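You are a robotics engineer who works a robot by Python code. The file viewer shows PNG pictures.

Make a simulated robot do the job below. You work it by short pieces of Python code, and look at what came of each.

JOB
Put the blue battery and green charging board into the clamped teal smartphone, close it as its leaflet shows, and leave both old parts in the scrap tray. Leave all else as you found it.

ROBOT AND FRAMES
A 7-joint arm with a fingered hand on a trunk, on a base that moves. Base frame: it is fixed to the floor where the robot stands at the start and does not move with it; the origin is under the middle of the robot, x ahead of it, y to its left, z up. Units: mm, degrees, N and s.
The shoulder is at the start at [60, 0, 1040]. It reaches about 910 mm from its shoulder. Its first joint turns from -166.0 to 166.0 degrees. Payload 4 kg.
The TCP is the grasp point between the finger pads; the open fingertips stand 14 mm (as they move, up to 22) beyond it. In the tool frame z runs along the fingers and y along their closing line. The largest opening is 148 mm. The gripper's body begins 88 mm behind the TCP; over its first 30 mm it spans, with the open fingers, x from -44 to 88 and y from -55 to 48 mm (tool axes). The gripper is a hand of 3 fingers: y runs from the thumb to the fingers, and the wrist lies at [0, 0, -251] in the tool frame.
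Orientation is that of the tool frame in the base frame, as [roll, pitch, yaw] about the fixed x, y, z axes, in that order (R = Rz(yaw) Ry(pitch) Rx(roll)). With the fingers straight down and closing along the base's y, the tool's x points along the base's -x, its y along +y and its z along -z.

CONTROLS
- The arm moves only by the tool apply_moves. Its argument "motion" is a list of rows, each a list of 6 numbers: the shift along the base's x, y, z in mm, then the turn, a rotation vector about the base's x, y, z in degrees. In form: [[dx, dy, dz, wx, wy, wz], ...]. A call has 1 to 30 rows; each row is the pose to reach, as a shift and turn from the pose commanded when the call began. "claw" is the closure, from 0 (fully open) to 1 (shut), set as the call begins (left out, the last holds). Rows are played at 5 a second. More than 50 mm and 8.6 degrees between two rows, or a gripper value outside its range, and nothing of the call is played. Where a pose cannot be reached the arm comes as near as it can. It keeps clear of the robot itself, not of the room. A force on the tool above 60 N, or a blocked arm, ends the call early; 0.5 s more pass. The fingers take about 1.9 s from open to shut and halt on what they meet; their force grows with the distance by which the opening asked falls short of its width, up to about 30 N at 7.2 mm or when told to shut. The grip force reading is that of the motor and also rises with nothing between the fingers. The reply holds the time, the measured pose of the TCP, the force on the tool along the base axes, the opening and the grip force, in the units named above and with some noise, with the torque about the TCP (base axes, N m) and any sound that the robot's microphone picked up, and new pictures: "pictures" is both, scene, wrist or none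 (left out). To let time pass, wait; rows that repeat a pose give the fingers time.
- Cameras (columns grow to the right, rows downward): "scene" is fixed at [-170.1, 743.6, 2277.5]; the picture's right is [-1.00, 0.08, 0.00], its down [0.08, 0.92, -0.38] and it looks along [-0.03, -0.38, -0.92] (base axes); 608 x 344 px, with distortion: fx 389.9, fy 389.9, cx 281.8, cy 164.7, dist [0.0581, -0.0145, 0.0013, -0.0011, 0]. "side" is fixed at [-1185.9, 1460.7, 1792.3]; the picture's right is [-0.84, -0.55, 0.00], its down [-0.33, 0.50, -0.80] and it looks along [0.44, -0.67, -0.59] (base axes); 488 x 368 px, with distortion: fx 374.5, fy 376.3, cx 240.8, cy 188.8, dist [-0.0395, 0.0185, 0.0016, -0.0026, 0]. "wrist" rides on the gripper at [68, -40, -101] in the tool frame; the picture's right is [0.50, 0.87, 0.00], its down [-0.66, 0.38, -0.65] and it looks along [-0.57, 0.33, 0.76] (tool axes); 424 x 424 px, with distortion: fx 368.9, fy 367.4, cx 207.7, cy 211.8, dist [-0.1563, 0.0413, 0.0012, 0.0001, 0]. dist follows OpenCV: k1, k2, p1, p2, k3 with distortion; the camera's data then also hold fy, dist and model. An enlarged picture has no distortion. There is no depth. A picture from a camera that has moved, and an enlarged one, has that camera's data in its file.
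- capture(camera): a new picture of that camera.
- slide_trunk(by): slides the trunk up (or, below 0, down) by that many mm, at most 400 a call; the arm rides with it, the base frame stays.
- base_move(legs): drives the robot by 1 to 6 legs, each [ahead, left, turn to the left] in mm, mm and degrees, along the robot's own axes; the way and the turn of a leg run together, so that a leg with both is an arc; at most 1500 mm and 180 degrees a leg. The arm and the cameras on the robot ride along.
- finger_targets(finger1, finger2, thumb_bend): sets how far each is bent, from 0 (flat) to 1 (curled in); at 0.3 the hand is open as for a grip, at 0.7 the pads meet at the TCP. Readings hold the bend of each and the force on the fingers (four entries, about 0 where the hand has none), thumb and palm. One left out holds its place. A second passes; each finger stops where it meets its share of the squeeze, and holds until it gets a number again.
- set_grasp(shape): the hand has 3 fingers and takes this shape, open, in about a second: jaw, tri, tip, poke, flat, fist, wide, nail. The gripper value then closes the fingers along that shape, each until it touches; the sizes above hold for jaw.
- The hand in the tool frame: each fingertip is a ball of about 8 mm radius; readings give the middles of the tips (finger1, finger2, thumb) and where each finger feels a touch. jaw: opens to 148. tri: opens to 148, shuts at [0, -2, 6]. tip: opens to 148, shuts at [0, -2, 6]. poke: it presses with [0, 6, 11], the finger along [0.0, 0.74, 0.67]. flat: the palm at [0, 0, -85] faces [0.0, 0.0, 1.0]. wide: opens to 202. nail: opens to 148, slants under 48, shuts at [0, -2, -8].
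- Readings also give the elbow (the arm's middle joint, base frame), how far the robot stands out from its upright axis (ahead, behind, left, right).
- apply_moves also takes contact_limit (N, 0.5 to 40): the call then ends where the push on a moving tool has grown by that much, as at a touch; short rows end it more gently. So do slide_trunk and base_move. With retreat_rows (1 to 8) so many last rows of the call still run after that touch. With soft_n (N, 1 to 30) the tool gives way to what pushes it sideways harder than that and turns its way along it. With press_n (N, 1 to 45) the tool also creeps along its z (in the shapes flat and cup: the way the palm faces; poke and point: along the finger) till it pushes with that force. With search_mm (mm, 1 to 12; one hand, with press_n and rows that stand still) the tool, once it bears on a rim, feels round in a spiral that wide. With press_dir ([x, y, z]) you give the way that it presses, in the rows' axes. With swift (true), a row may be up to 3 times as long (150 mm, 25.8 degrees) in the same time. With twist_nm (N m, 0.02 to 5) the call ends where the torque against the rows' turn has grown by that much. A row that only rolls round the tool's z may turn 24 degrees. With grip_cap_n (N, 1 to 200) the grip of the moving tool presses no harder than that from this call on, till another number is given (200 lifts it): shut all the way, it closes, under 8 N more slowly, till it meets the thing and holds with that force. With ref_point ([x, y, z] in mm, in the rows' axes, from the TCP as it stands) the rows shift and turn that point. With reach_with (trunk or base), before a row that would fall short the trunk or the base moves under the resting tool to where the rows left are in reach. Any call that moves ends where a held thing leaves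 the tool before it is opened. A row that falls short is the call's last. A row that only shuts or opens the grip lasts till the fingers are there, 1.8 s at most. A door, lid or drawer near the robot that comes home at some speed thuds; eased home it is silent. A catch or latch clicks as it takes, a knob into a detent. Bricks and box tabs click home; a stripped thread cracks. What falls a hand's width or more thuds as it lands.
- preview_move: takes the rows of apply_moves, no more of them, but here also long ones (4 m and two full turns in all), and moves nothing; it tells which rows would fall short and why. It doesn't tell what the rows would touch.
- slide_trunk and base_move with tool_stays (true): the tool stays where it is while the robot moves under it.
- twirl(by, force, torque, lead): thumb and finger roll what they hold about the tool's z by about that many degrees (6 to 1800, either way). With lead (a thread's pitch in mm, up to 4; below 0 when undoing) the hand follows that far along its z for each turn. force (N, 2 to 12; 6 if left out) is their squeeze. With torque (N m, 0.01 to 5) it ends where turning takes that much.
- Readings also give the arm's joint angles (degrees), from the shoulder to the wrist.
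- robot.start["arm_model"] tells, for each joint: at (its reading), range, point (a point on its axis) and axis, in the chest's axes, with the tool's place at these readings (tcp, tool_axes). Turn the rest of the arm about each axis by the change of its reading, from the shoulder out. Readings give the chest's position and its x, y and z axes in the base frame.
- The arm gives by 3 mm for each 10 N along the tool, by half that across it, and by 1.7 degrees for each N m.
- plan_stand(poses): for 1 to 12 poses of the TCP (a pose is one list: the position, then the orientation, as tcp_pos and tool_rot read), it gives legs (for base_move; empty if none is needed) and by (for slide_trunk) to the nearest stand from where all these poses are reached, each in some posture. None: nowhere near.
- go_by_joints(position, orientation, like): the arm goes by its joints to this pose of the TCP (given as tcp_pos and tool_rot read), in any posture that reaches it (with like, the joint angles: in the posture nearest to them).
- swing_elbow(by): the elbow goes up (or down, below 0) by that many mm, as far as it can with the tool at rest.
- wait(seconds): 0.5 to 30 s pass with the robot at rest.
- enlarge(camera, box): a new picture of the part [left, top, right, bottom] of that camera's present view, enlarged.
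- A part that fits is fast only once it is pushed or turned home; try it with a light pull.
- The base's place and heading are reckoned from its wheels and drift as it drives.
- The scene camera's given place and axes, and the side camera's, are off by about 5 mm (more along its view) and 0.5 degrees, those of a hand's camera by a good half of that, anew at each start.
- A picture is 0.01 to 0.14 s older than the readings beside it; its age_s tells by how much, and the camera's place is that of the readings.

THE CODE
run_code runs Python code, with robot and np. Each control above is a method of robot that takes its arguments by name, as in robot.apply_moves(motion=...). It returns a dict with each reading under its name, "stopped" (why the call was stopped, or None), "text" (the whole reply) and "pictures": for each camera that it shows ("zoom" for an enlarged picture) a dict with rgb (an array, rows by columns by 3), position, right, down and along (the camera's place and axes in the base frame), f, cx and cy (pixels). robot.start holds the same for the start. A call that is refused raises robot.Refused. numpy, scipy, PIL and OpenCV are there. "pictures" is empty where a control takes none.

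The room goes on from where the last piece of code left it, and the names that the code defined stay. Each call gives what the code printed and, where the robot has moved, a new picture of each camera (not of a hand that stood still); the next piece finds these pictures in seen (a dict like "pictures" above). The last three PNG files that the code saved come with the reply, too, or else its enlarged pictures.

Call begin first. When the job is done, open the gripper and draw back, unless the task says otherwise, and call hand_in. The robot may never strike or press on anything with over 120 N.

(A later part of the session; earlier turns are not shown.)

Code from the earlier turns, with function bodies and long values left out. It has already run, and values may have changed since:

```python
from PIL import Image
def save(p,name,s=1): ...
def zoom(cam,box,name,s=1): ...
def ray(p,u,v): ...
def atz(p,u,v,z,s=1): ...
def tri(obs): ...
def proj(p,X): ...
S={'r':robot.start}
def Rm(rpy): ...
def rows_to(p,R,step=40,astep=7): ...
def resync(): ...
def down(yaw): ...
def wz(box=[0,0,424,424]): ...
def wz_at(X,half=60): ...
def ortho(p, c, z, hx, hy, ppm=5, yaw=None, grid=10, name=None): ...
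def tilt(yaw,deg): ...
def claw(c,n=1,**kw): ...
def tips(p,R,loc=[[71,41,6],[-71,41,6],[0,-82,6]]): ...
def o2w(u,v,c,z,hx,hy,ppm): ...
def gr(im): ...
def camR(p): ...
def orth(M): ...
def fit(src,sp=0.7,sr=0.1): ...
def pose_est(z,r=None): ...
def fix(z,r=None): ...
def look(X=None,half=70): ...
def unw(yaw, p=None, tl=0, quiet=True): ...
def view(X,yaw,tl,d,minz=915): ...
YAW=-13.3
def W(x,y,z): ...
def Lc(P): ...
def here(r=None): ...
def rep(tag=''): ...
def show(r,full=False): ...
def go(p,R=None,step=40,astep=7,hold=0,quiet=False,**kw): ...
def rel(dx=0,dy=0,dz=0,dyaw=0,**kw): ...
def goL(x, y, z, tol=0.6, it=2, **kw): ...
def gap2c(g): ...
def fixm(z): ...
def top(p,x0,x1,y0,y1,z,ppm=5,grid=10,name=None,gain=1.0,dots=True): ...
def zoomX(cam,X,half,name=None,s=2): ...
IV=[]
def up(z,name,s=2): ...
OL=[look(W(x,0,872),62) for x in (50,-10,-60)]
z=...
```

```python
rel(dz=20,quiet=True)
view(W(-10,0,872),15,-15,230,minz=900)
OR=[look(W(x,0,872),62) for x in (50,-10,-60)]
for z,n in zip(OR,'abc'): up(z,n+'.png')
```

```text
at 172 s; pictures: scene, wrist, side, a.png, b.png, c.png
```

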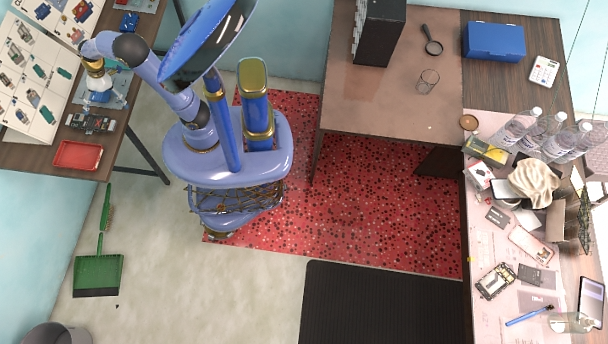

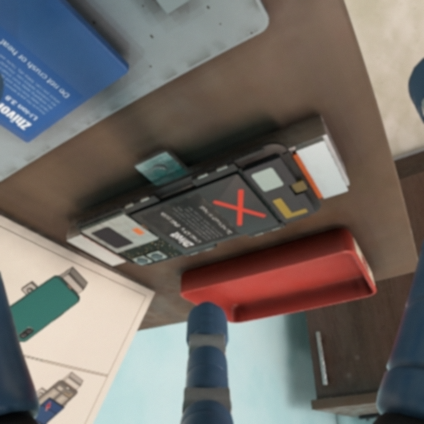

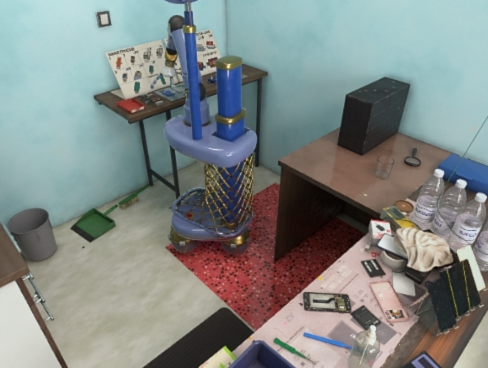

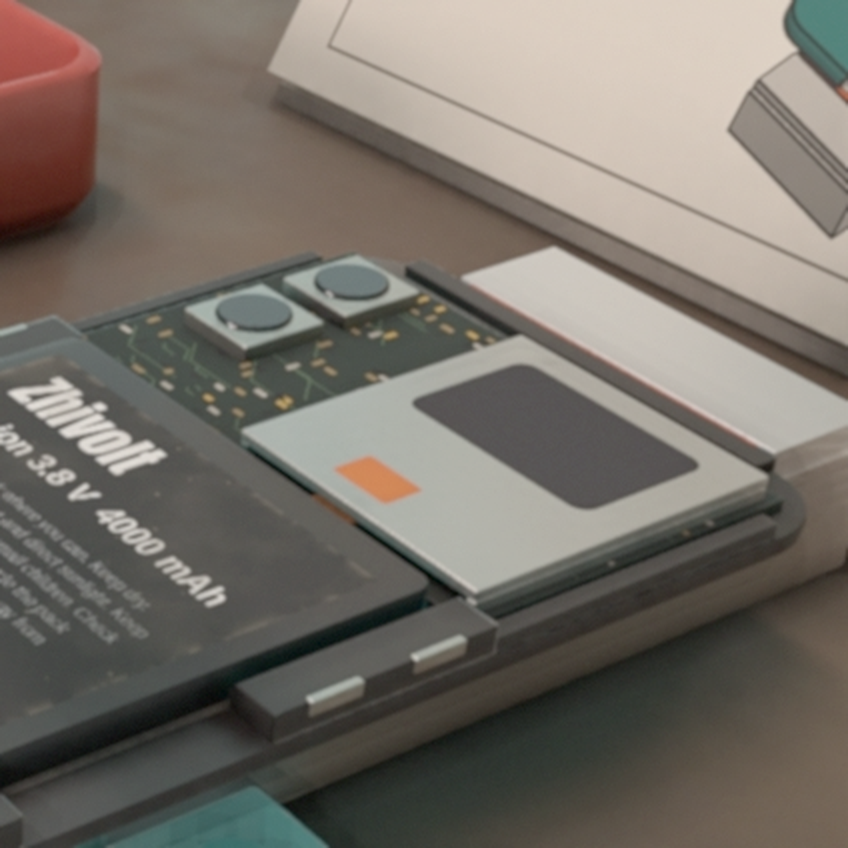

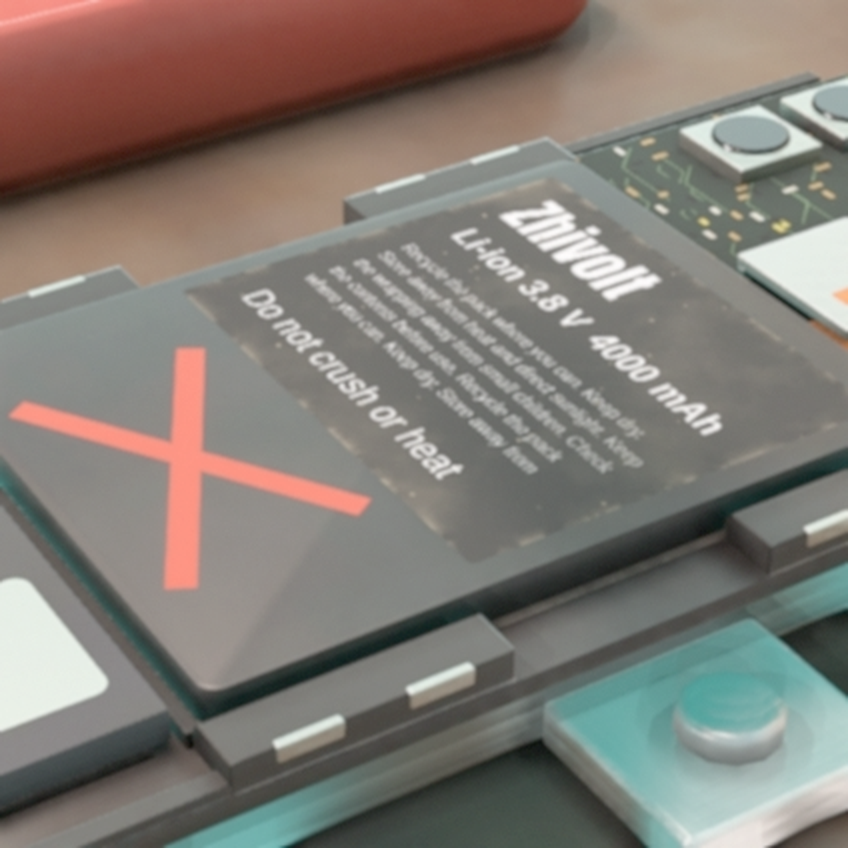

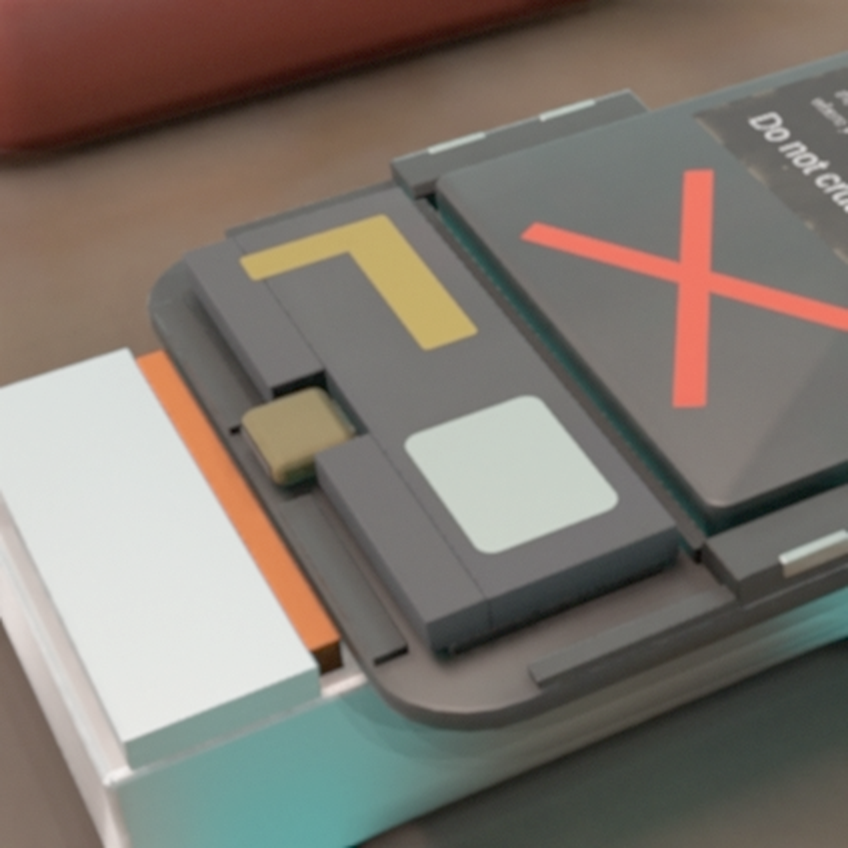

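```python
def t2(n,pa,a,pb,b):
    X,e=tri([(pa,847-a[0],847-a[1],2),(pb,847-b[0],847-b[1],2)]); print(f'{n:22s}',Lc(X),e); return Lc(X)
for n,a,b in [('plate far-left',(286,354),(522,337)),('plate far-right',(501,234),(768,475)),('plate near-right',(767,319),(473,594)),('plate near-left',(562,459),(243,431)),
 ('cam1 top',(191,453),(351,280)),('cam2 top',(291,493),(254,310)),('pcb comp',(449,472),(284,402)),('pcb comp2',(320,592),(126,328)),('pcb comp3',(275,397),(473,349)),('left wall far-in',(376,599),(78,333)),('far rail left',(72,455),(406,265))]:
    t2(n,OL[0],a,OR[0],b)
for n,a,b in [('X centre',(643,462),(186,459)),('L wall notch near out',(313,650),(120,266)),('R wall notch near out',(724,267),(513,650)),('R wall notch far out',(499,195),(768,541)),('L wall notch far out',(62,540),(344,199))]:
    t2(n,OL[1],a,OR[1],b)
for n,a,b in [('spk near-left',(394,628),(185,254)),('spk near-right',(656,254),(427,626)),('spk far-left',(149,521),(395,194)),('spk far-right',(444,183),(676,534)),('L inner',(290,501),(349,250)),('notch left',(514,458),(273,390)),('notch right',(564,390),(317,452)),('usb',(537,425),(296,422)),('jaw near left',(510,679),(129,349)),('jaw near right',(714,351),(319,666)),('rail L end',(293,674),(226,231)),('rail R end',(616,231),(530,668))]:
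    t2(n,OL[2],a,OR[2],b)
```

```text
plate far-left         [ 67.56   3.23 873.69] [0.45, 0.45]
plate far-right        [ 67.47 -31.4  873.83] [0.3, 0.3]
plate near-right       [ 28.94 -31.3  873.63] [0.52, 0.52]
plate near-left        [ 29.27   3.44 873.47] [0.28, 0.28]
cam1 top               [ 60.5   23.44 873.85] [0.45, 0.45]
cam2 top               [ 46.6   23.46 873.88] [0.45, 0.45]
pcb comp               [ 39.47   9.02 871.26] [0.44, 0.44]
pcb comp2              [ 35.21  31.67 871.15] [0.44, 0.44]
pcb comp3              [ 65.1    7.66 871.09] [0.65, 0.65]
left wall far-in       [ 28.28  31.2  872.69] [0.44, 0.44]
far rail left          [ 73.29  27.81 871.06] [1.01, 1.01]
X centre               [-34.1    0.78 874.  ] [0.64, 0.64]
L wall notch near out  [-23.41  35.97 872.61] [0.39, 0.39]
R wall notch near out  [-23.51 -35.01 872.45] [0.5, 0.5]
R wall notch far out   [  2.62 -34.73 872.79] [0.45, 0.45]
L wall notch far out   [  2.62  35.85 872.7 ] [0.42, 0.42]
spk near-left          [-71.67  29.34 873.65] [0.5, 0.5]
spk near-right         [-71.84 -28.5  873.64] [0.71, 0.71]
spk far-left           [-51.13  28.96 873.66] [0.88, 0.88]
spk far-right          [-51.16 -28.91 873.6 ] [0.76, 0.76]
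L inner                [-59.04  21.15 874.22] [0.41, 0.41]
notch left             [-71.74   5.64 873.5 ] [0.58, 0.58]
notch right            [-71.83  -4.75 873.82] [0.41, 0.41]
usb                    [-71.65   0.48 873.43] [0.53, 0.53]
jaw near left          [-79.39  24.53 868.76] [0.32, 0.32]
jaw near right         [-79.37 -23.56 869.1 ] [0.43, 0.43]
rail L end             [-66.38  35.15 870.94] [0.39, 0.39]
rail R end             [-66.39 -34.08 871.02] [0.56, 0.56]
at 172 s; pictures: none, as the robot has not moved
```

```python
rel(dz=20,quiet=True)
unw(YAW,W(-65,-170,900))
robot.set_grasp(shape='nail')
claw(gap2c(24),3,grip_cap_n=5)
goL(-55,-172,875)
r=rel(dz=-22,step=1.5,contact_limit=2)
show(robot.wait(seconds=1))
r=rel(dz=-0.7,hold=2)
save(wz([110,130,310,330]),'a.png',2)
zoomX('side',W(-55,-172,870),20,'b.png'); zoomX('scene',W(-55,-172,870),28,'c.png')
```

```text
L [ -54.75 -172.78  875.94] cmdL [ -55.19 -172.09  874.56] rot err [ 0.01 -0.06  0.09] F [0.03, -0.05, -0.61] T [0.01, 0.0, -0.01] gap 23.9 grip 0.0 ff [0.0, 0.1, 0.0, 0.0, 0.1, 0.1] tips [[16.8, 10.1, -7.5], [-16.7, 10.2, -8.2], [-0.3, -19.3, -8.1]] 
 L [ -54.74 -172.22  856.91] cmdL [ -55.19 -172.09  855.53] rot err [ 0.08 -0.21  0.05] F [0.2, -1.3, 0.3] T [0.06, -0.06, 0.0] gap 23.8 grip 0.1 ff [0.1, 1.3, 0.0, 0.0, 0.0, 0.0] tips [[16.8, 10.1, -7.5], [-16.7, 10.2, -8.2], [-0.3, -19.3, -8.1]] STOP stopped in row 14: the force on the tool changed by as much as was asked; the commanded pose now lies on the row's line, as far along as the tool got
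    touch [None, [-34.6, 24.7, -6.5], None]
    stopped in row 14 the force on the tool changed by as much as was asked; the commanded pose now lies on the row's line, as far along as the tool got
 L [ -54.92 -172.19  856.88] cmdL [ -55.19 -172.09  855.53] rot err [ 0.04 -0.18  0.06] F [0.07, -0.67, 0.97] T [-0.01, -0.04, -0.04] gap 24.3 grip 0.1 ff [0.1, 1.1, 0.0, 0.1, 0.1, 0.0] tips [[16.8, 10.1, -7.5], [-16.7, 10.2, -8.2], [-0.3, -19.3, -8.1]] 
    touch [None, [-34.8, 23.8, -7.1], None]
 L [ -54.89 -172.29  856.94] cmdL [ -55.19 -172.09  854.83] rot err [ 0.04 -0.19  0.06] F [-0.99, -0.58, 0.84] T [0.02, -0.04, 0.01] gap 24.2 grip 0.1 ff [0.0, 1.5, 0.1, 0.1, 0.1, 0.0] tips [[16.8, 10.1, -7.5], [-16.7, 10.2, -8.2], [-0.3, -19.3, -8.1]] 
    touch [None, [-36.2, 24.2, -6.7], None]
at 185 s; pictures: scene, wrist, side, a.png, b.png, c.png
```

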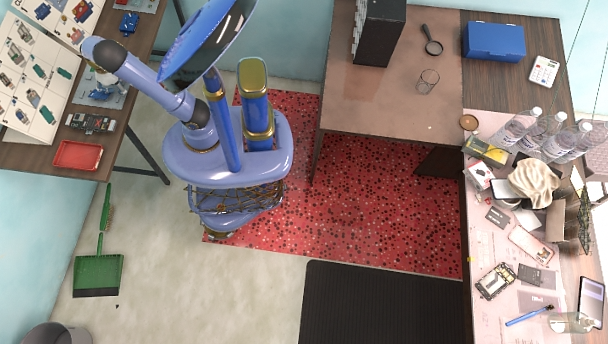

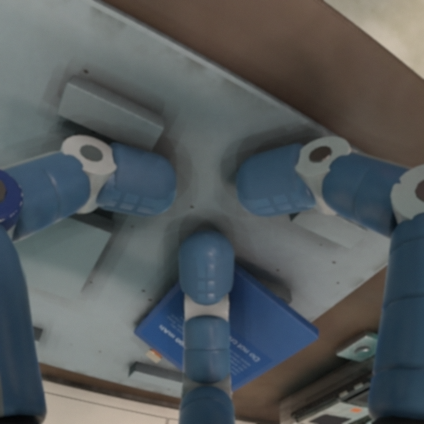

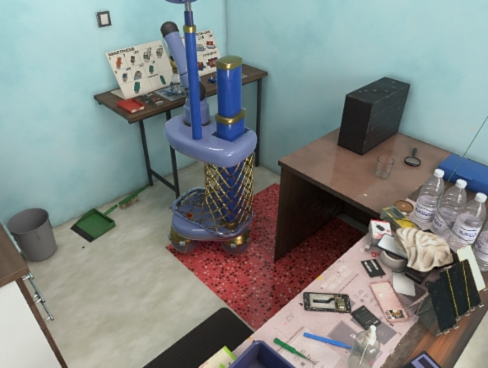

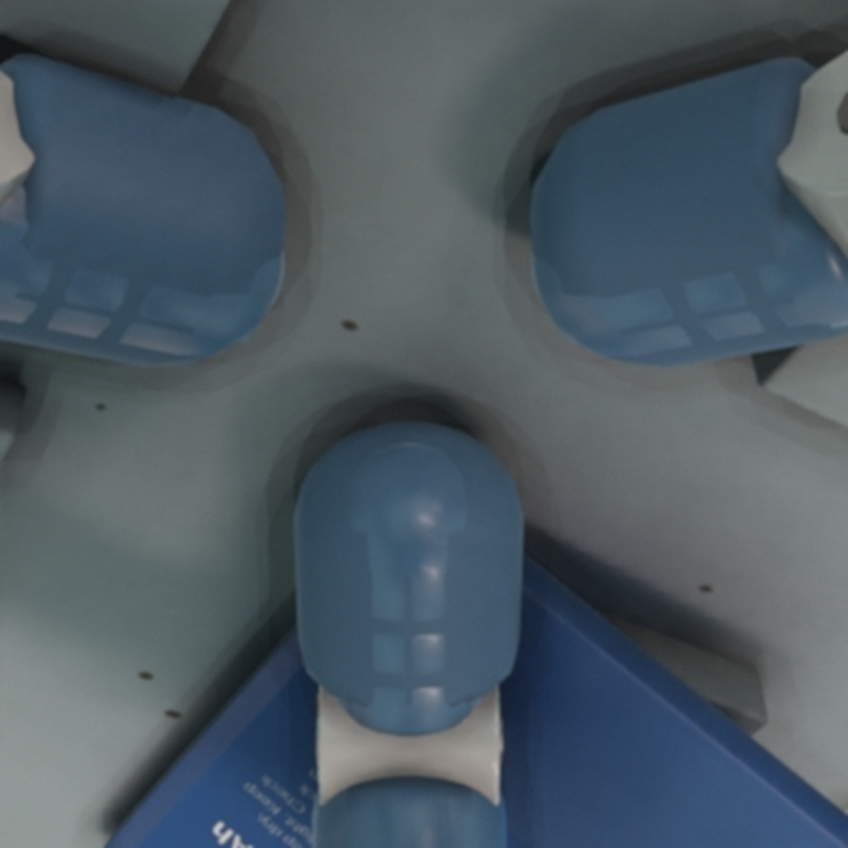

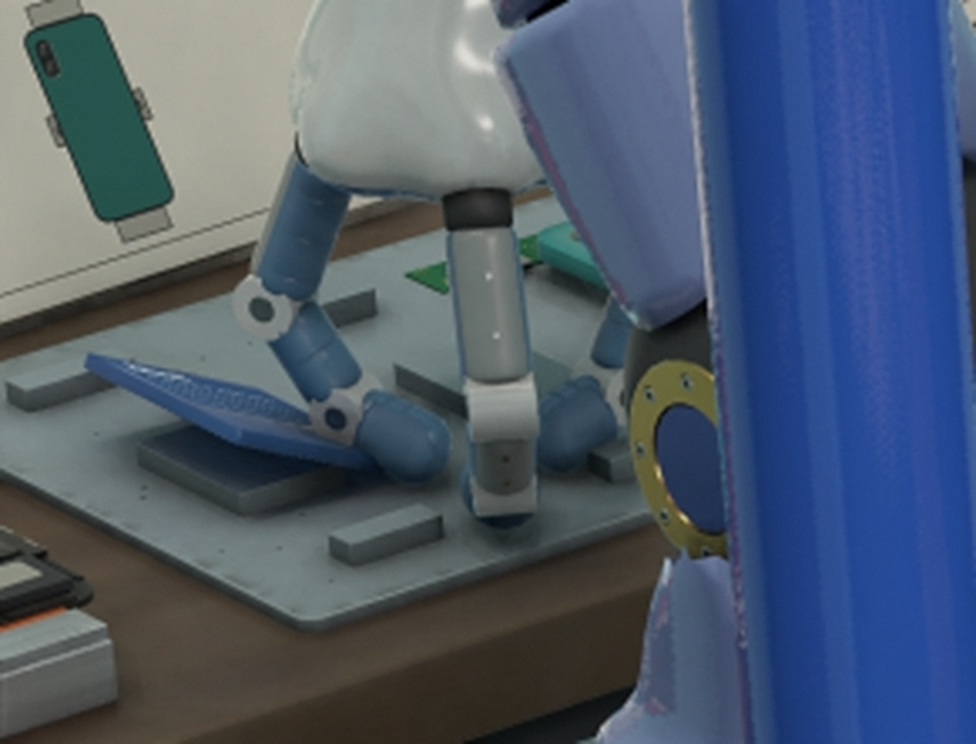

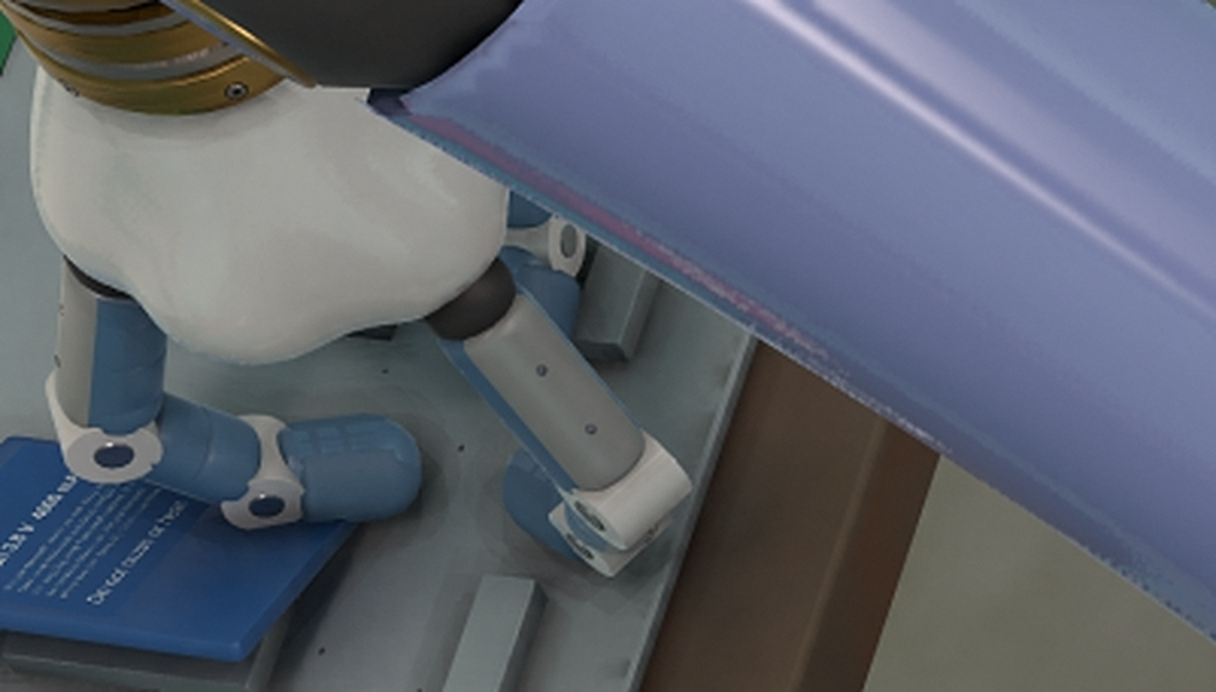

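```python
rel(dz=16,step=0.8,quiet=True); rel(dz=40,step=10,hold=2)
zoomX('side',W(-20,-140,870),20,'b.png')
z=look(); top(z,-60,70,-180,-80,865,5,name='a.png',gain=1.3)
```

```text
L [ -54.29 -173.82  913.13] cmdL [ -55.19 -172.09  910.83] rot err [ 0.11 -0.17  0.09] F [-0.08, 0.22, 0.08] T [0.0, 0.03, 0.0] gap 24.2 grip 0.1 ff [0.1, 0.0, 0.0, 0.0, 0.0, 0.1] tips [[16.8, 10.1, -7.5], [-17.5, 9.9, -8.0], [-0.3, -19.3, -8.1]]
at 191 s; pictures: scene, wrist, side, b.png, a.png
```

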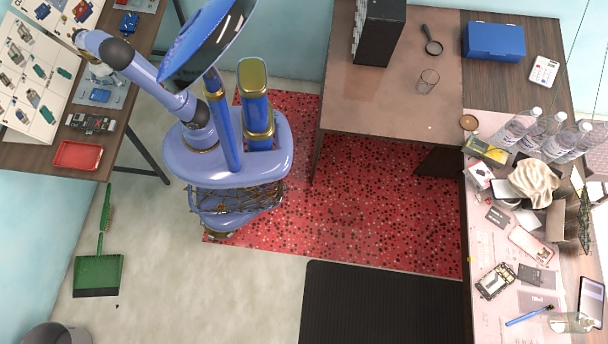

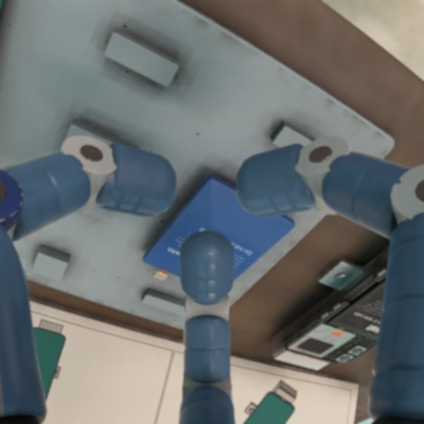

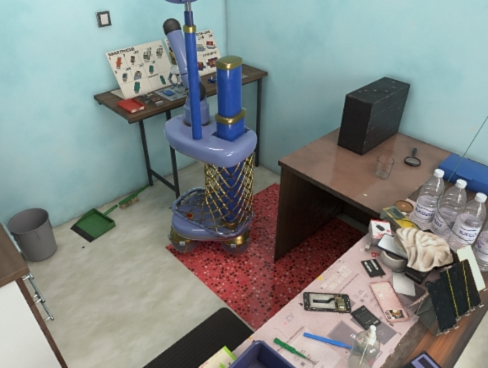

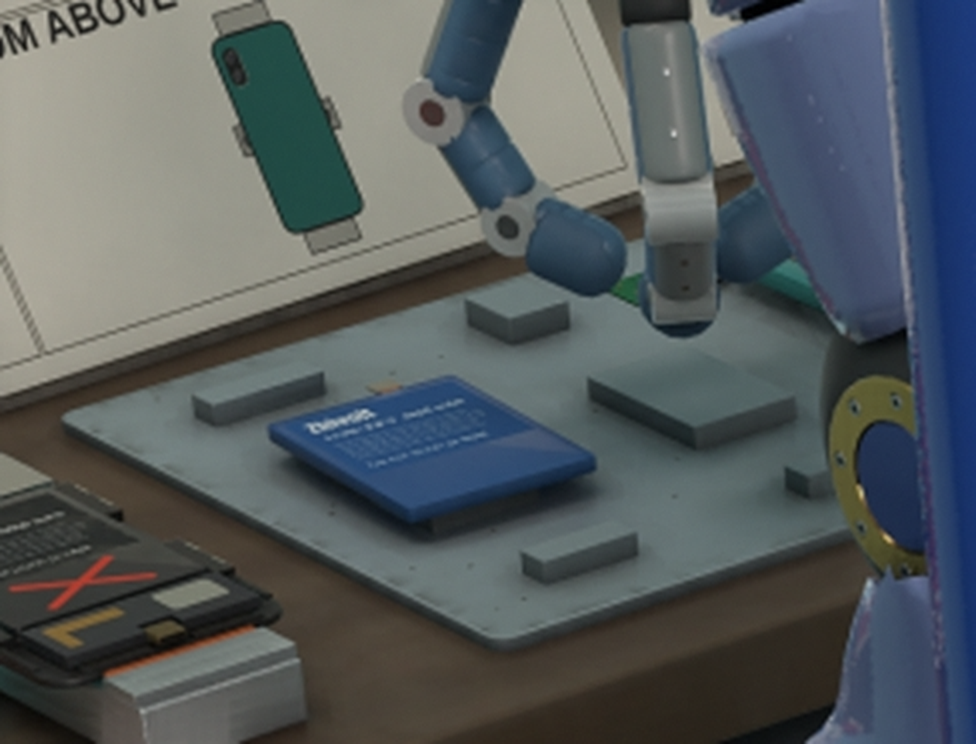

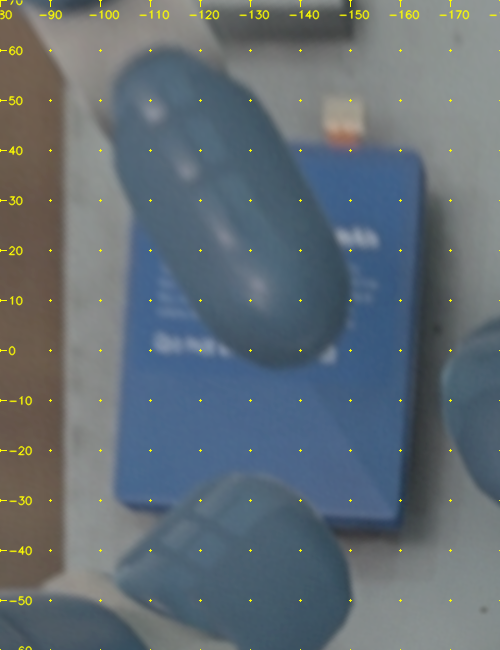

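```python
rel(dz=20,quiet=True)
go(W(-40,-440,940),quiet=True,hold=2)
claw(0,2)
z=look(); top(z,-120,130,-560,-330,850,3,name='a.png',gain=1.3,grid=20)
zoomX('scene',W(0,-480,850),60,'c.png')
```

```text
at 195 s; pictures: scene, wrist, side, a.png, c.png
```

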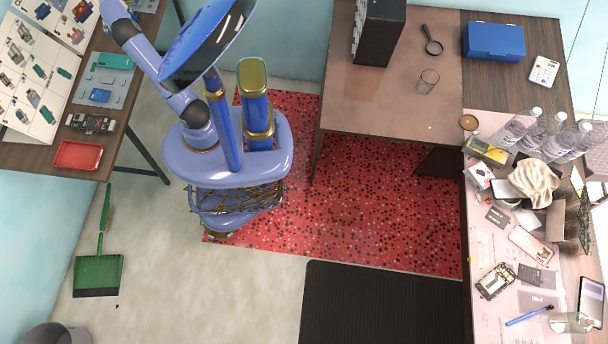

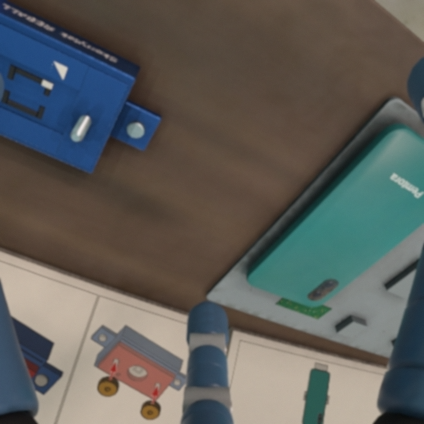

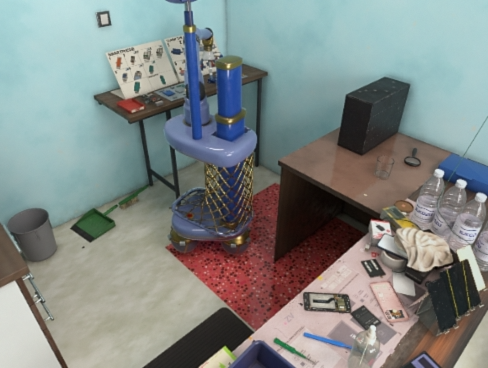

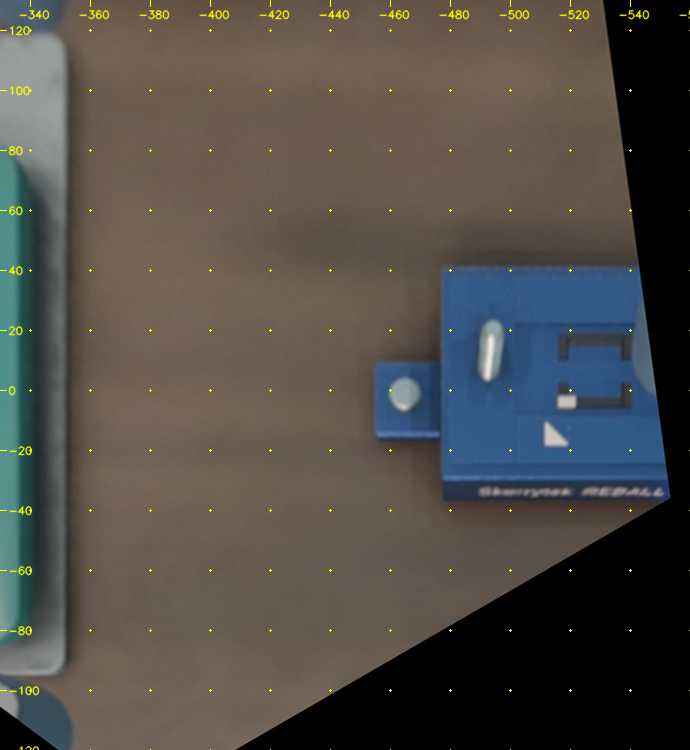

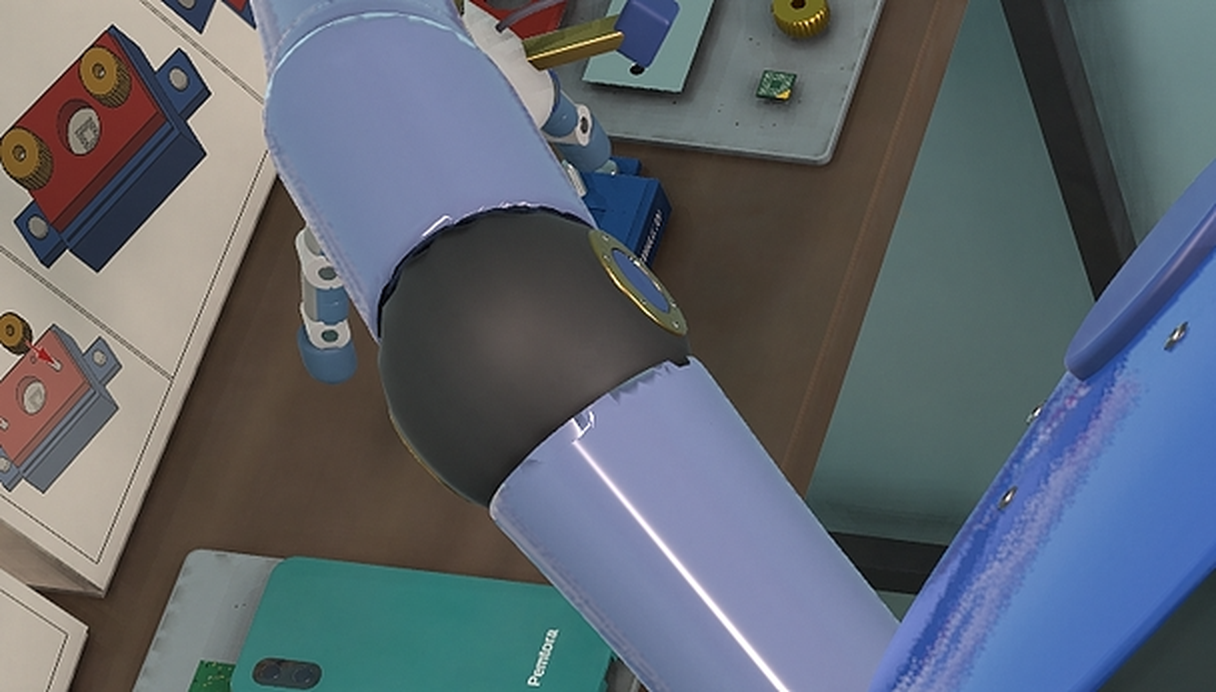

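```python
claw(gap2c(24),3,grip_cap_n=5)
go(W(-55,-405,875),quiet=True,hold=1)
r=rel(dz=-30,step=1.5,contact_limit=2)
show(robot.wait(seconds=1))
for i in range(2): r=rel(dz=-0.7,hold=3)
save(wz([110,130,310,330]),'a.png',2)
```

```text
L [ -55.11 -406.73  849.26] cmdL [ -55.   -405.    850.07] rot err [ 0.06 -0.11  0.1 ] F [0.2, 0.2, 1.2] T [-0.02, 0.01, 0.01] gap 24.5 grip 0.1 ff [0.1, 0.0, 0.0, 0.1, 0.9, 0.0] tips [[16.6, 9.6, -7.8], [-16.7, 9.8, -8.1], [0.1, -20.6, -7.5]] STOP stopped in row 20: the force on the tool changed by as much as was asked; the commanded pose now lies on the row's line, as far along as the tool got
    touch [None, None, [-0.6, -19.5, -0.2]]
    stopped in row 20 the force on the tool changed by as much as was asked; the commanded pose now lies on the row's line, as far along as the tool got
 L [ -54.9  -405.51  849.67] cmdL [ -55.   -405.    850.07] rot err [-0.02 -0.12  0.1 ] F [-0.17, -0.4, 0.98] T [0.0, 0.03, 0.01] gap 24.5 grip 0.0 ff [0.0, 0.0, 0.0, 0.0, 1.0, 0.1] tips [[16.6, 9.6, -7.8], [-16.7, 9.8, -8.1], [0.1, -20.6, -7.5]] 
    touch [None, None, [-0.5, -20.3, -0.3]]
 L [ -55.12 -406.25  850.26] cmdL [ -55.   -405.    849.37] rot err [ 0.04 -0.13  0.11] F [0.42, 0.07, 1.14] T [-0.03, 0.0, 0.02] gap 24.2 grip 0.1 ff [0.0, 0.0, 0.0, 0.0, 0.7, 0.0] tips [[16.6, 9.6, -7.8], [-16.7, 9.8, -8.1], [0.1, -20.6, -7.5]] 
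    touch [None, None, [-0.3, -20.4, 0.2]]
 L [ -54.84 -406.02  850.06] cmdL [ -55.   -405.    848.67] rot err [-0.04 -0.16  0.08] F [-0.74, -0.45, 3.05] T [-0.03, 0.05, 0.0] gap 24.5 grip 0.1 ff [0.9, 0.3, 0.0, 0.1, 1.7, 0.0] tips [[16.6, 9.6, -7.8], [-16.7, 9.8, -8.1], [0.1, -20.6, -7.5]] 
    touch [[15.3, 9.5, -0.8], [-17.3, 9.5, 0.3], [-0.4, -19.8, -0.2]]
at 207 s; pictures: scene, wrist, side, a.png
```

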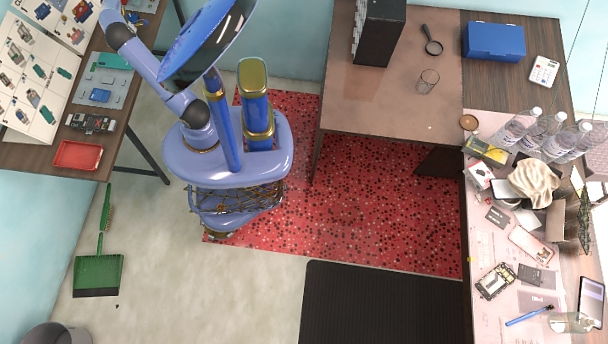

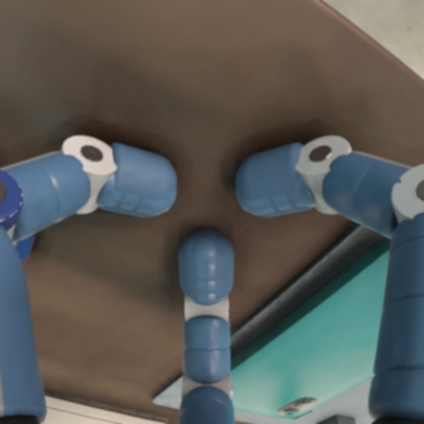

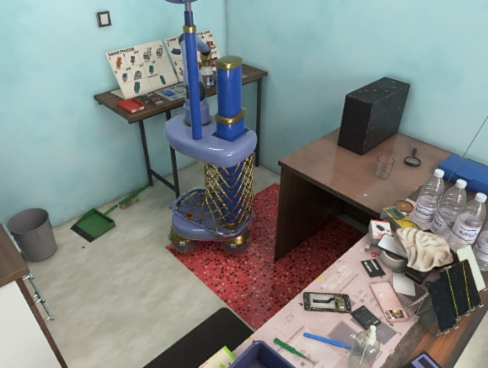

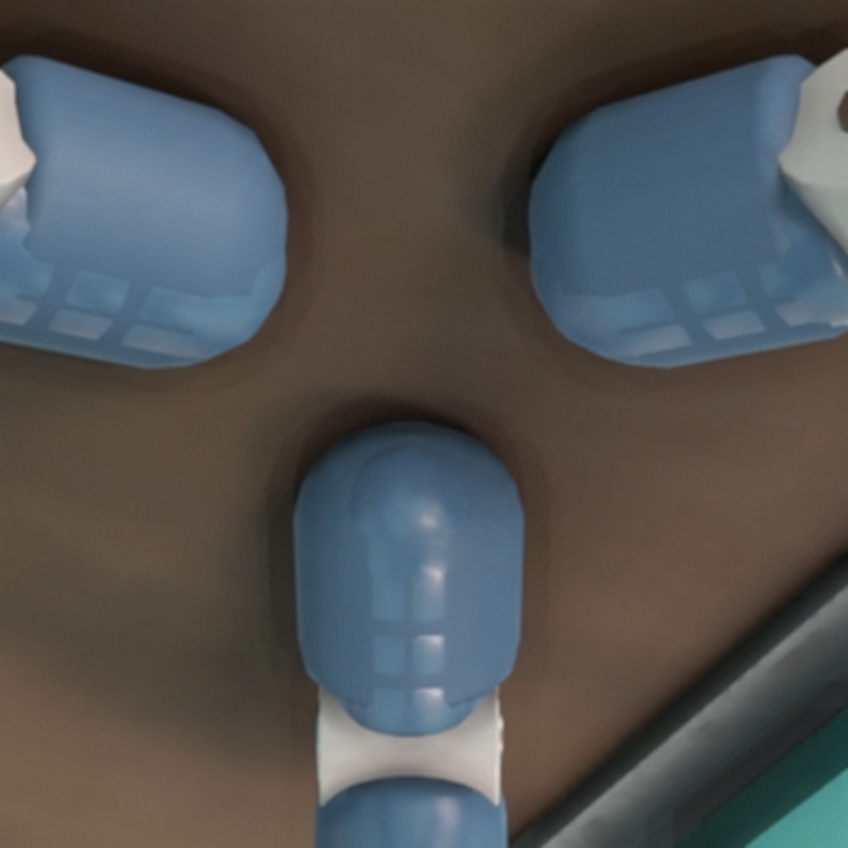

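```python
rel(dz=70,step=15,quiet=True)
def ft(**kw):
    r=robot.finger_targets(**kw); S['r']=r; return r
def polar(t): 
    t=np.array(t); return [(round(float(np.hypot(a[0],a[1])),1),float(a[2])) for a in t]
print(S['r']['bend'],polar(S['r']['fingertips']))
r=ft(thumb_bend=0.45); print(r['shape'],r['bend'],polar(r['fingertips']))
r=ft(finger1=0.67); print(r['shape'],r['bend'],polar(r['fingertips']))
for b in [0.0,0.15,0.3,0.5,0.6,0.65,0.7,0.75,0.8,0.9]:
    r=ft(finger1=0.3,finger2=0.3,thumb_bend=b); r=robot.wait(seconds=0.5); print(b,r['bend'],r['fingertips'][2])
for b in [0.0,0.15,0.5,0.6,0.65,0.7]:
    r=ft(finger1=b,finger2=b,thumb_bend=0.3); r=robot.wait(seconds=0.5); print(b,r['bend'],r['fingertips'][:2],r['finger forces'])
```

```text
[0.69, 0.69, 0.57] [(19.2, -7.8), (19.4, -8.1), (20.6, -7.5)]
fingers [0.69, 0.69, 0.43] [(19.2, -7.8), (19.4, -8.1), (33.3, -3.8)]
fingers [0.71, 0.69, 0.43] [(14.3, -7.1), (19.4, -8.1), (38.9, -4.9)]
0.0 [0.59, 0.56, 0.44] [0.6, -69.0, -0.5]
0.15 [0.47, 0.49, 0.42] [0.5, -68.0, 3.8]
0.3 [0.43, 0.44, 0.48] [-0.3, -65.8, 8.7]
0.5 [0.41, 0.42, 0.43] [0.2, -55.0, 8.9]
0.6 [0.38, 0.38, 0.6] [0.3, -26.5, 5.1]
0.65 [0.34, 0.32, 0.65] [-0.1, -16.9, 5.9]
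0.7 [0.3, 0.3, 0.7] [-0.2, -7.1, 6.1]
0.75 [0.3, 0.3, 0.75] [-0.3, 0.6, 1.9]
0.8 [0.3, 0.3, 0.8] [-0.6, 7.1, -2.7]
0.9 [0.3, 0.3, 0.88] [0.0, 18.9, -14.8]
0.0 [0.12, 0.12, 0.72] [[89.4, 51.1, -6.3], [-88.4, 52.0, -6.8]] [0.0, 0.1, 0.0, 0.0, 0.1, 0.0]
0.15 [0.15, 0.15, 0.34] [[85.8, 50.0, -3.0], [-86.3, 50.2, -3.3]] [0.0, 0.0, 0.1, 0.0, 0.0, 0.0]
0.5 [0.32, 0.32, 0.31] [[66.6, 39.5, 7.7], [-68.3, 39.0, 7.3]] [0.1, 0.0, 0.0, 0.1, 0.0, 0.0]
0.6 [0.45, 0.45, 0.31] [[44.9, 25.7, 11.7], [-45.2, 26.1, 11.8]] [0.0, 0.0, 0.0, 0.1, 0.0, 0.1]
0.65 [0.59, 0.58, 0.3] [[22.9, 12.5, 9.1], [-24.8, 14.2, 9.2]] [0.1, 0.0, 0.0, 0.0, 0.1, 0.0]
0.7 [0.67, 0.64, 0.31] [[10.1, 5.7, 7.6], [-15.1, 8.4, 8.2]] [0.0, 0.1, 0.0, 0.0, 0.0, 0.1]
at 238 s; pictures: scene, wrist, side
```

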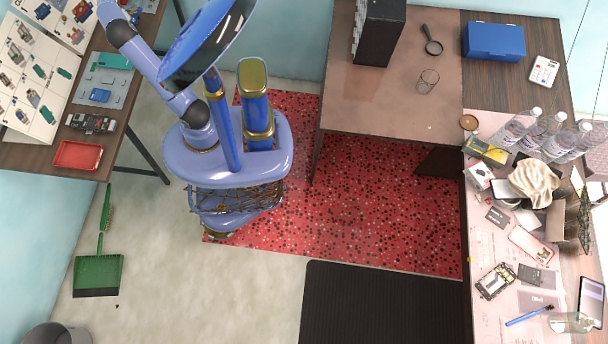

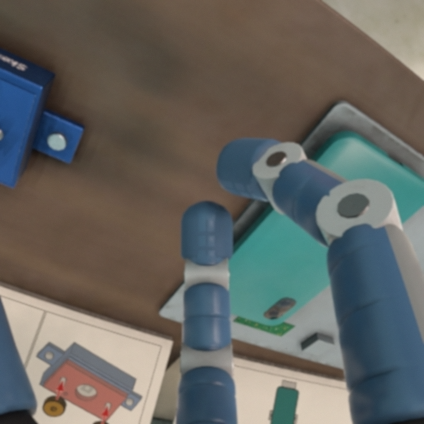

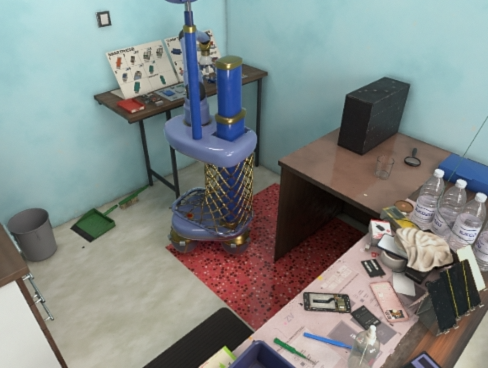

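```python
robot.set_grasp(shape='nail'); claw(gap2c(44),3,grip_cap_n=4)
YS=YAW-30
unw(YS,W(52,-14,925))
goL(52,-14,884)
def tipsL():
    p,R=here(); return Lc(p+R.apply(np.array(S['r']['fingertips'])))
print(tipsL())
z=look(W(48,-14,873.7),110); top(z,15,90,-55,35,873.7,10,name='a.png',gain=1.3,dots=True,grid=5)
up(z,'b.png')
```

```text
L [ 52.05 -13.   884.77] cmdL [ 51.69 -10.97 882.31] rot err [0.05 0.19 0.21] F [0.23, -0.38, 0.31] T [-0.01, -0.02, 0.0] gap 46.4 grip 0.0 ff [0.0, 0.0, 0.0, 0.1, 0.0, 0.0] tips [[25.5, 15.3, -8.2], [-25.9, 14.7, -7.9], [-0.2, -30.2, -9.1]] 
[[ 37.55  12.95 893.02]
 [ 81.86 -13.11 892.57]
 [ 37.25 -39.31 893.92]]
at 247 s; pictures: scene, wrist, side, a.png, b.png
```

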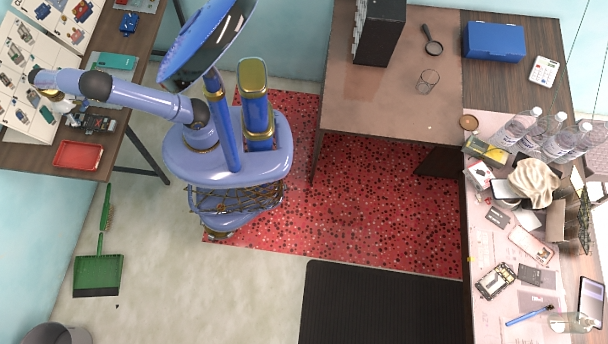

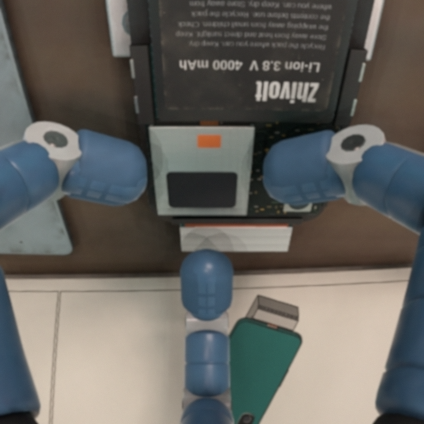

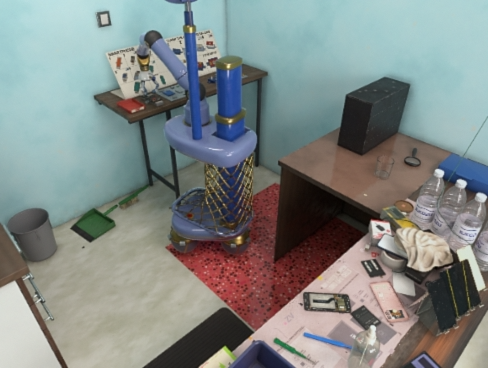

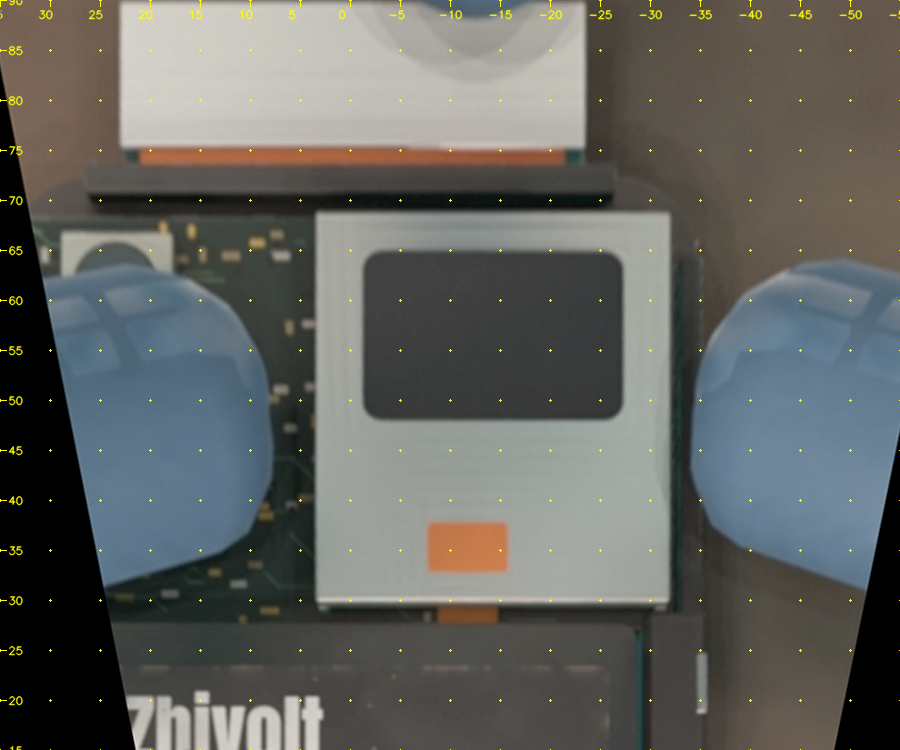

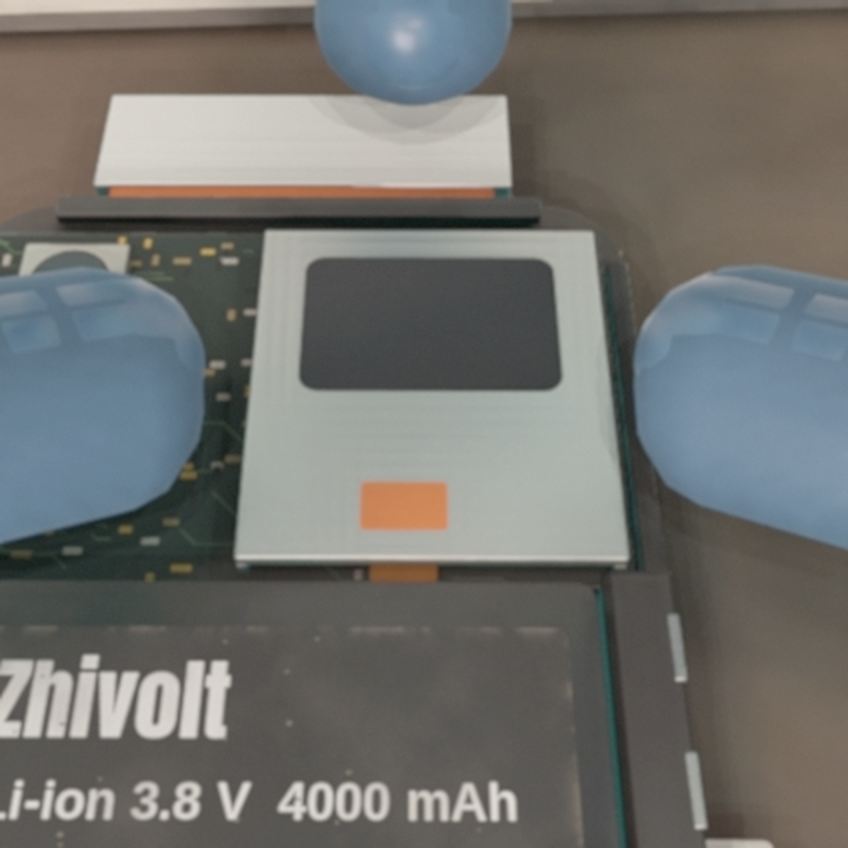

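```python
rel(dy=-1.3,dz=-6,step=2,hold=1,quiet=True)
r=rel(dz=-9,step=0.6,contact_limit=1.5)
show(robot.wait(seconds=0.6))
print(tipsL())
z=look(W(48,-14,873.7),110); up(z,'b.png')
```

```text
L [ 52.07 -12.75 873.14] cmdL [ 51.69 -12.27 873.5 ] rot err [0.01 0.19 0.22] F [-0.4, -0.7, 1.6] T [-0.01, 0.03, 0.02] gap 42.8 grip 0.1 ff [0.7, 0.1, 0.1, 0.1, 1.1, 0.0] tips [[25.5, 15.3, -8.2], [-25.9, 14.7, -7.9], [0.5, -29.6, -8.0]] STOP stopped in row 10: the force on the tool changed by as much as was asked; the commanded pose now lies on the row's line, as far along as the tool got
    touch [[20.5, 14.5, 0.0], None, [2.0, -25.1, 0.0]]
    stopped in row 10 the force on the tool changed by as much as was asked; the commanded pose now lies on the row's line, as far along as the tool got
 L [ 52.17 -12.5  873.1 ] cmdL [ 51.69 -12.27 873.5 ] rot err [0.02 0.18 0.23] F [-0.39, -0.51, 1.42] T [0.02, -0.01, 0.01] gap 43.3 grip 0.0 ff [1.1, 0.0, 0.1, 0.0, 0.4, 0.1] tips [[25.5, 15.3, -8.2], [-25.9, 14.7, -7.9], [0.5, -29.6, -8.0]] 
    touch [[20.8, 13.9, -0.1], None, [1.3, -24.4, 0.4]]
[[ 37.65  13.45 881.33]
 [ 81.97 -12.59 880.9 ]
 [ 37.06 -37.94 881.15]]
at 251 s; pictures: scene, wrist, side, b.png
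```

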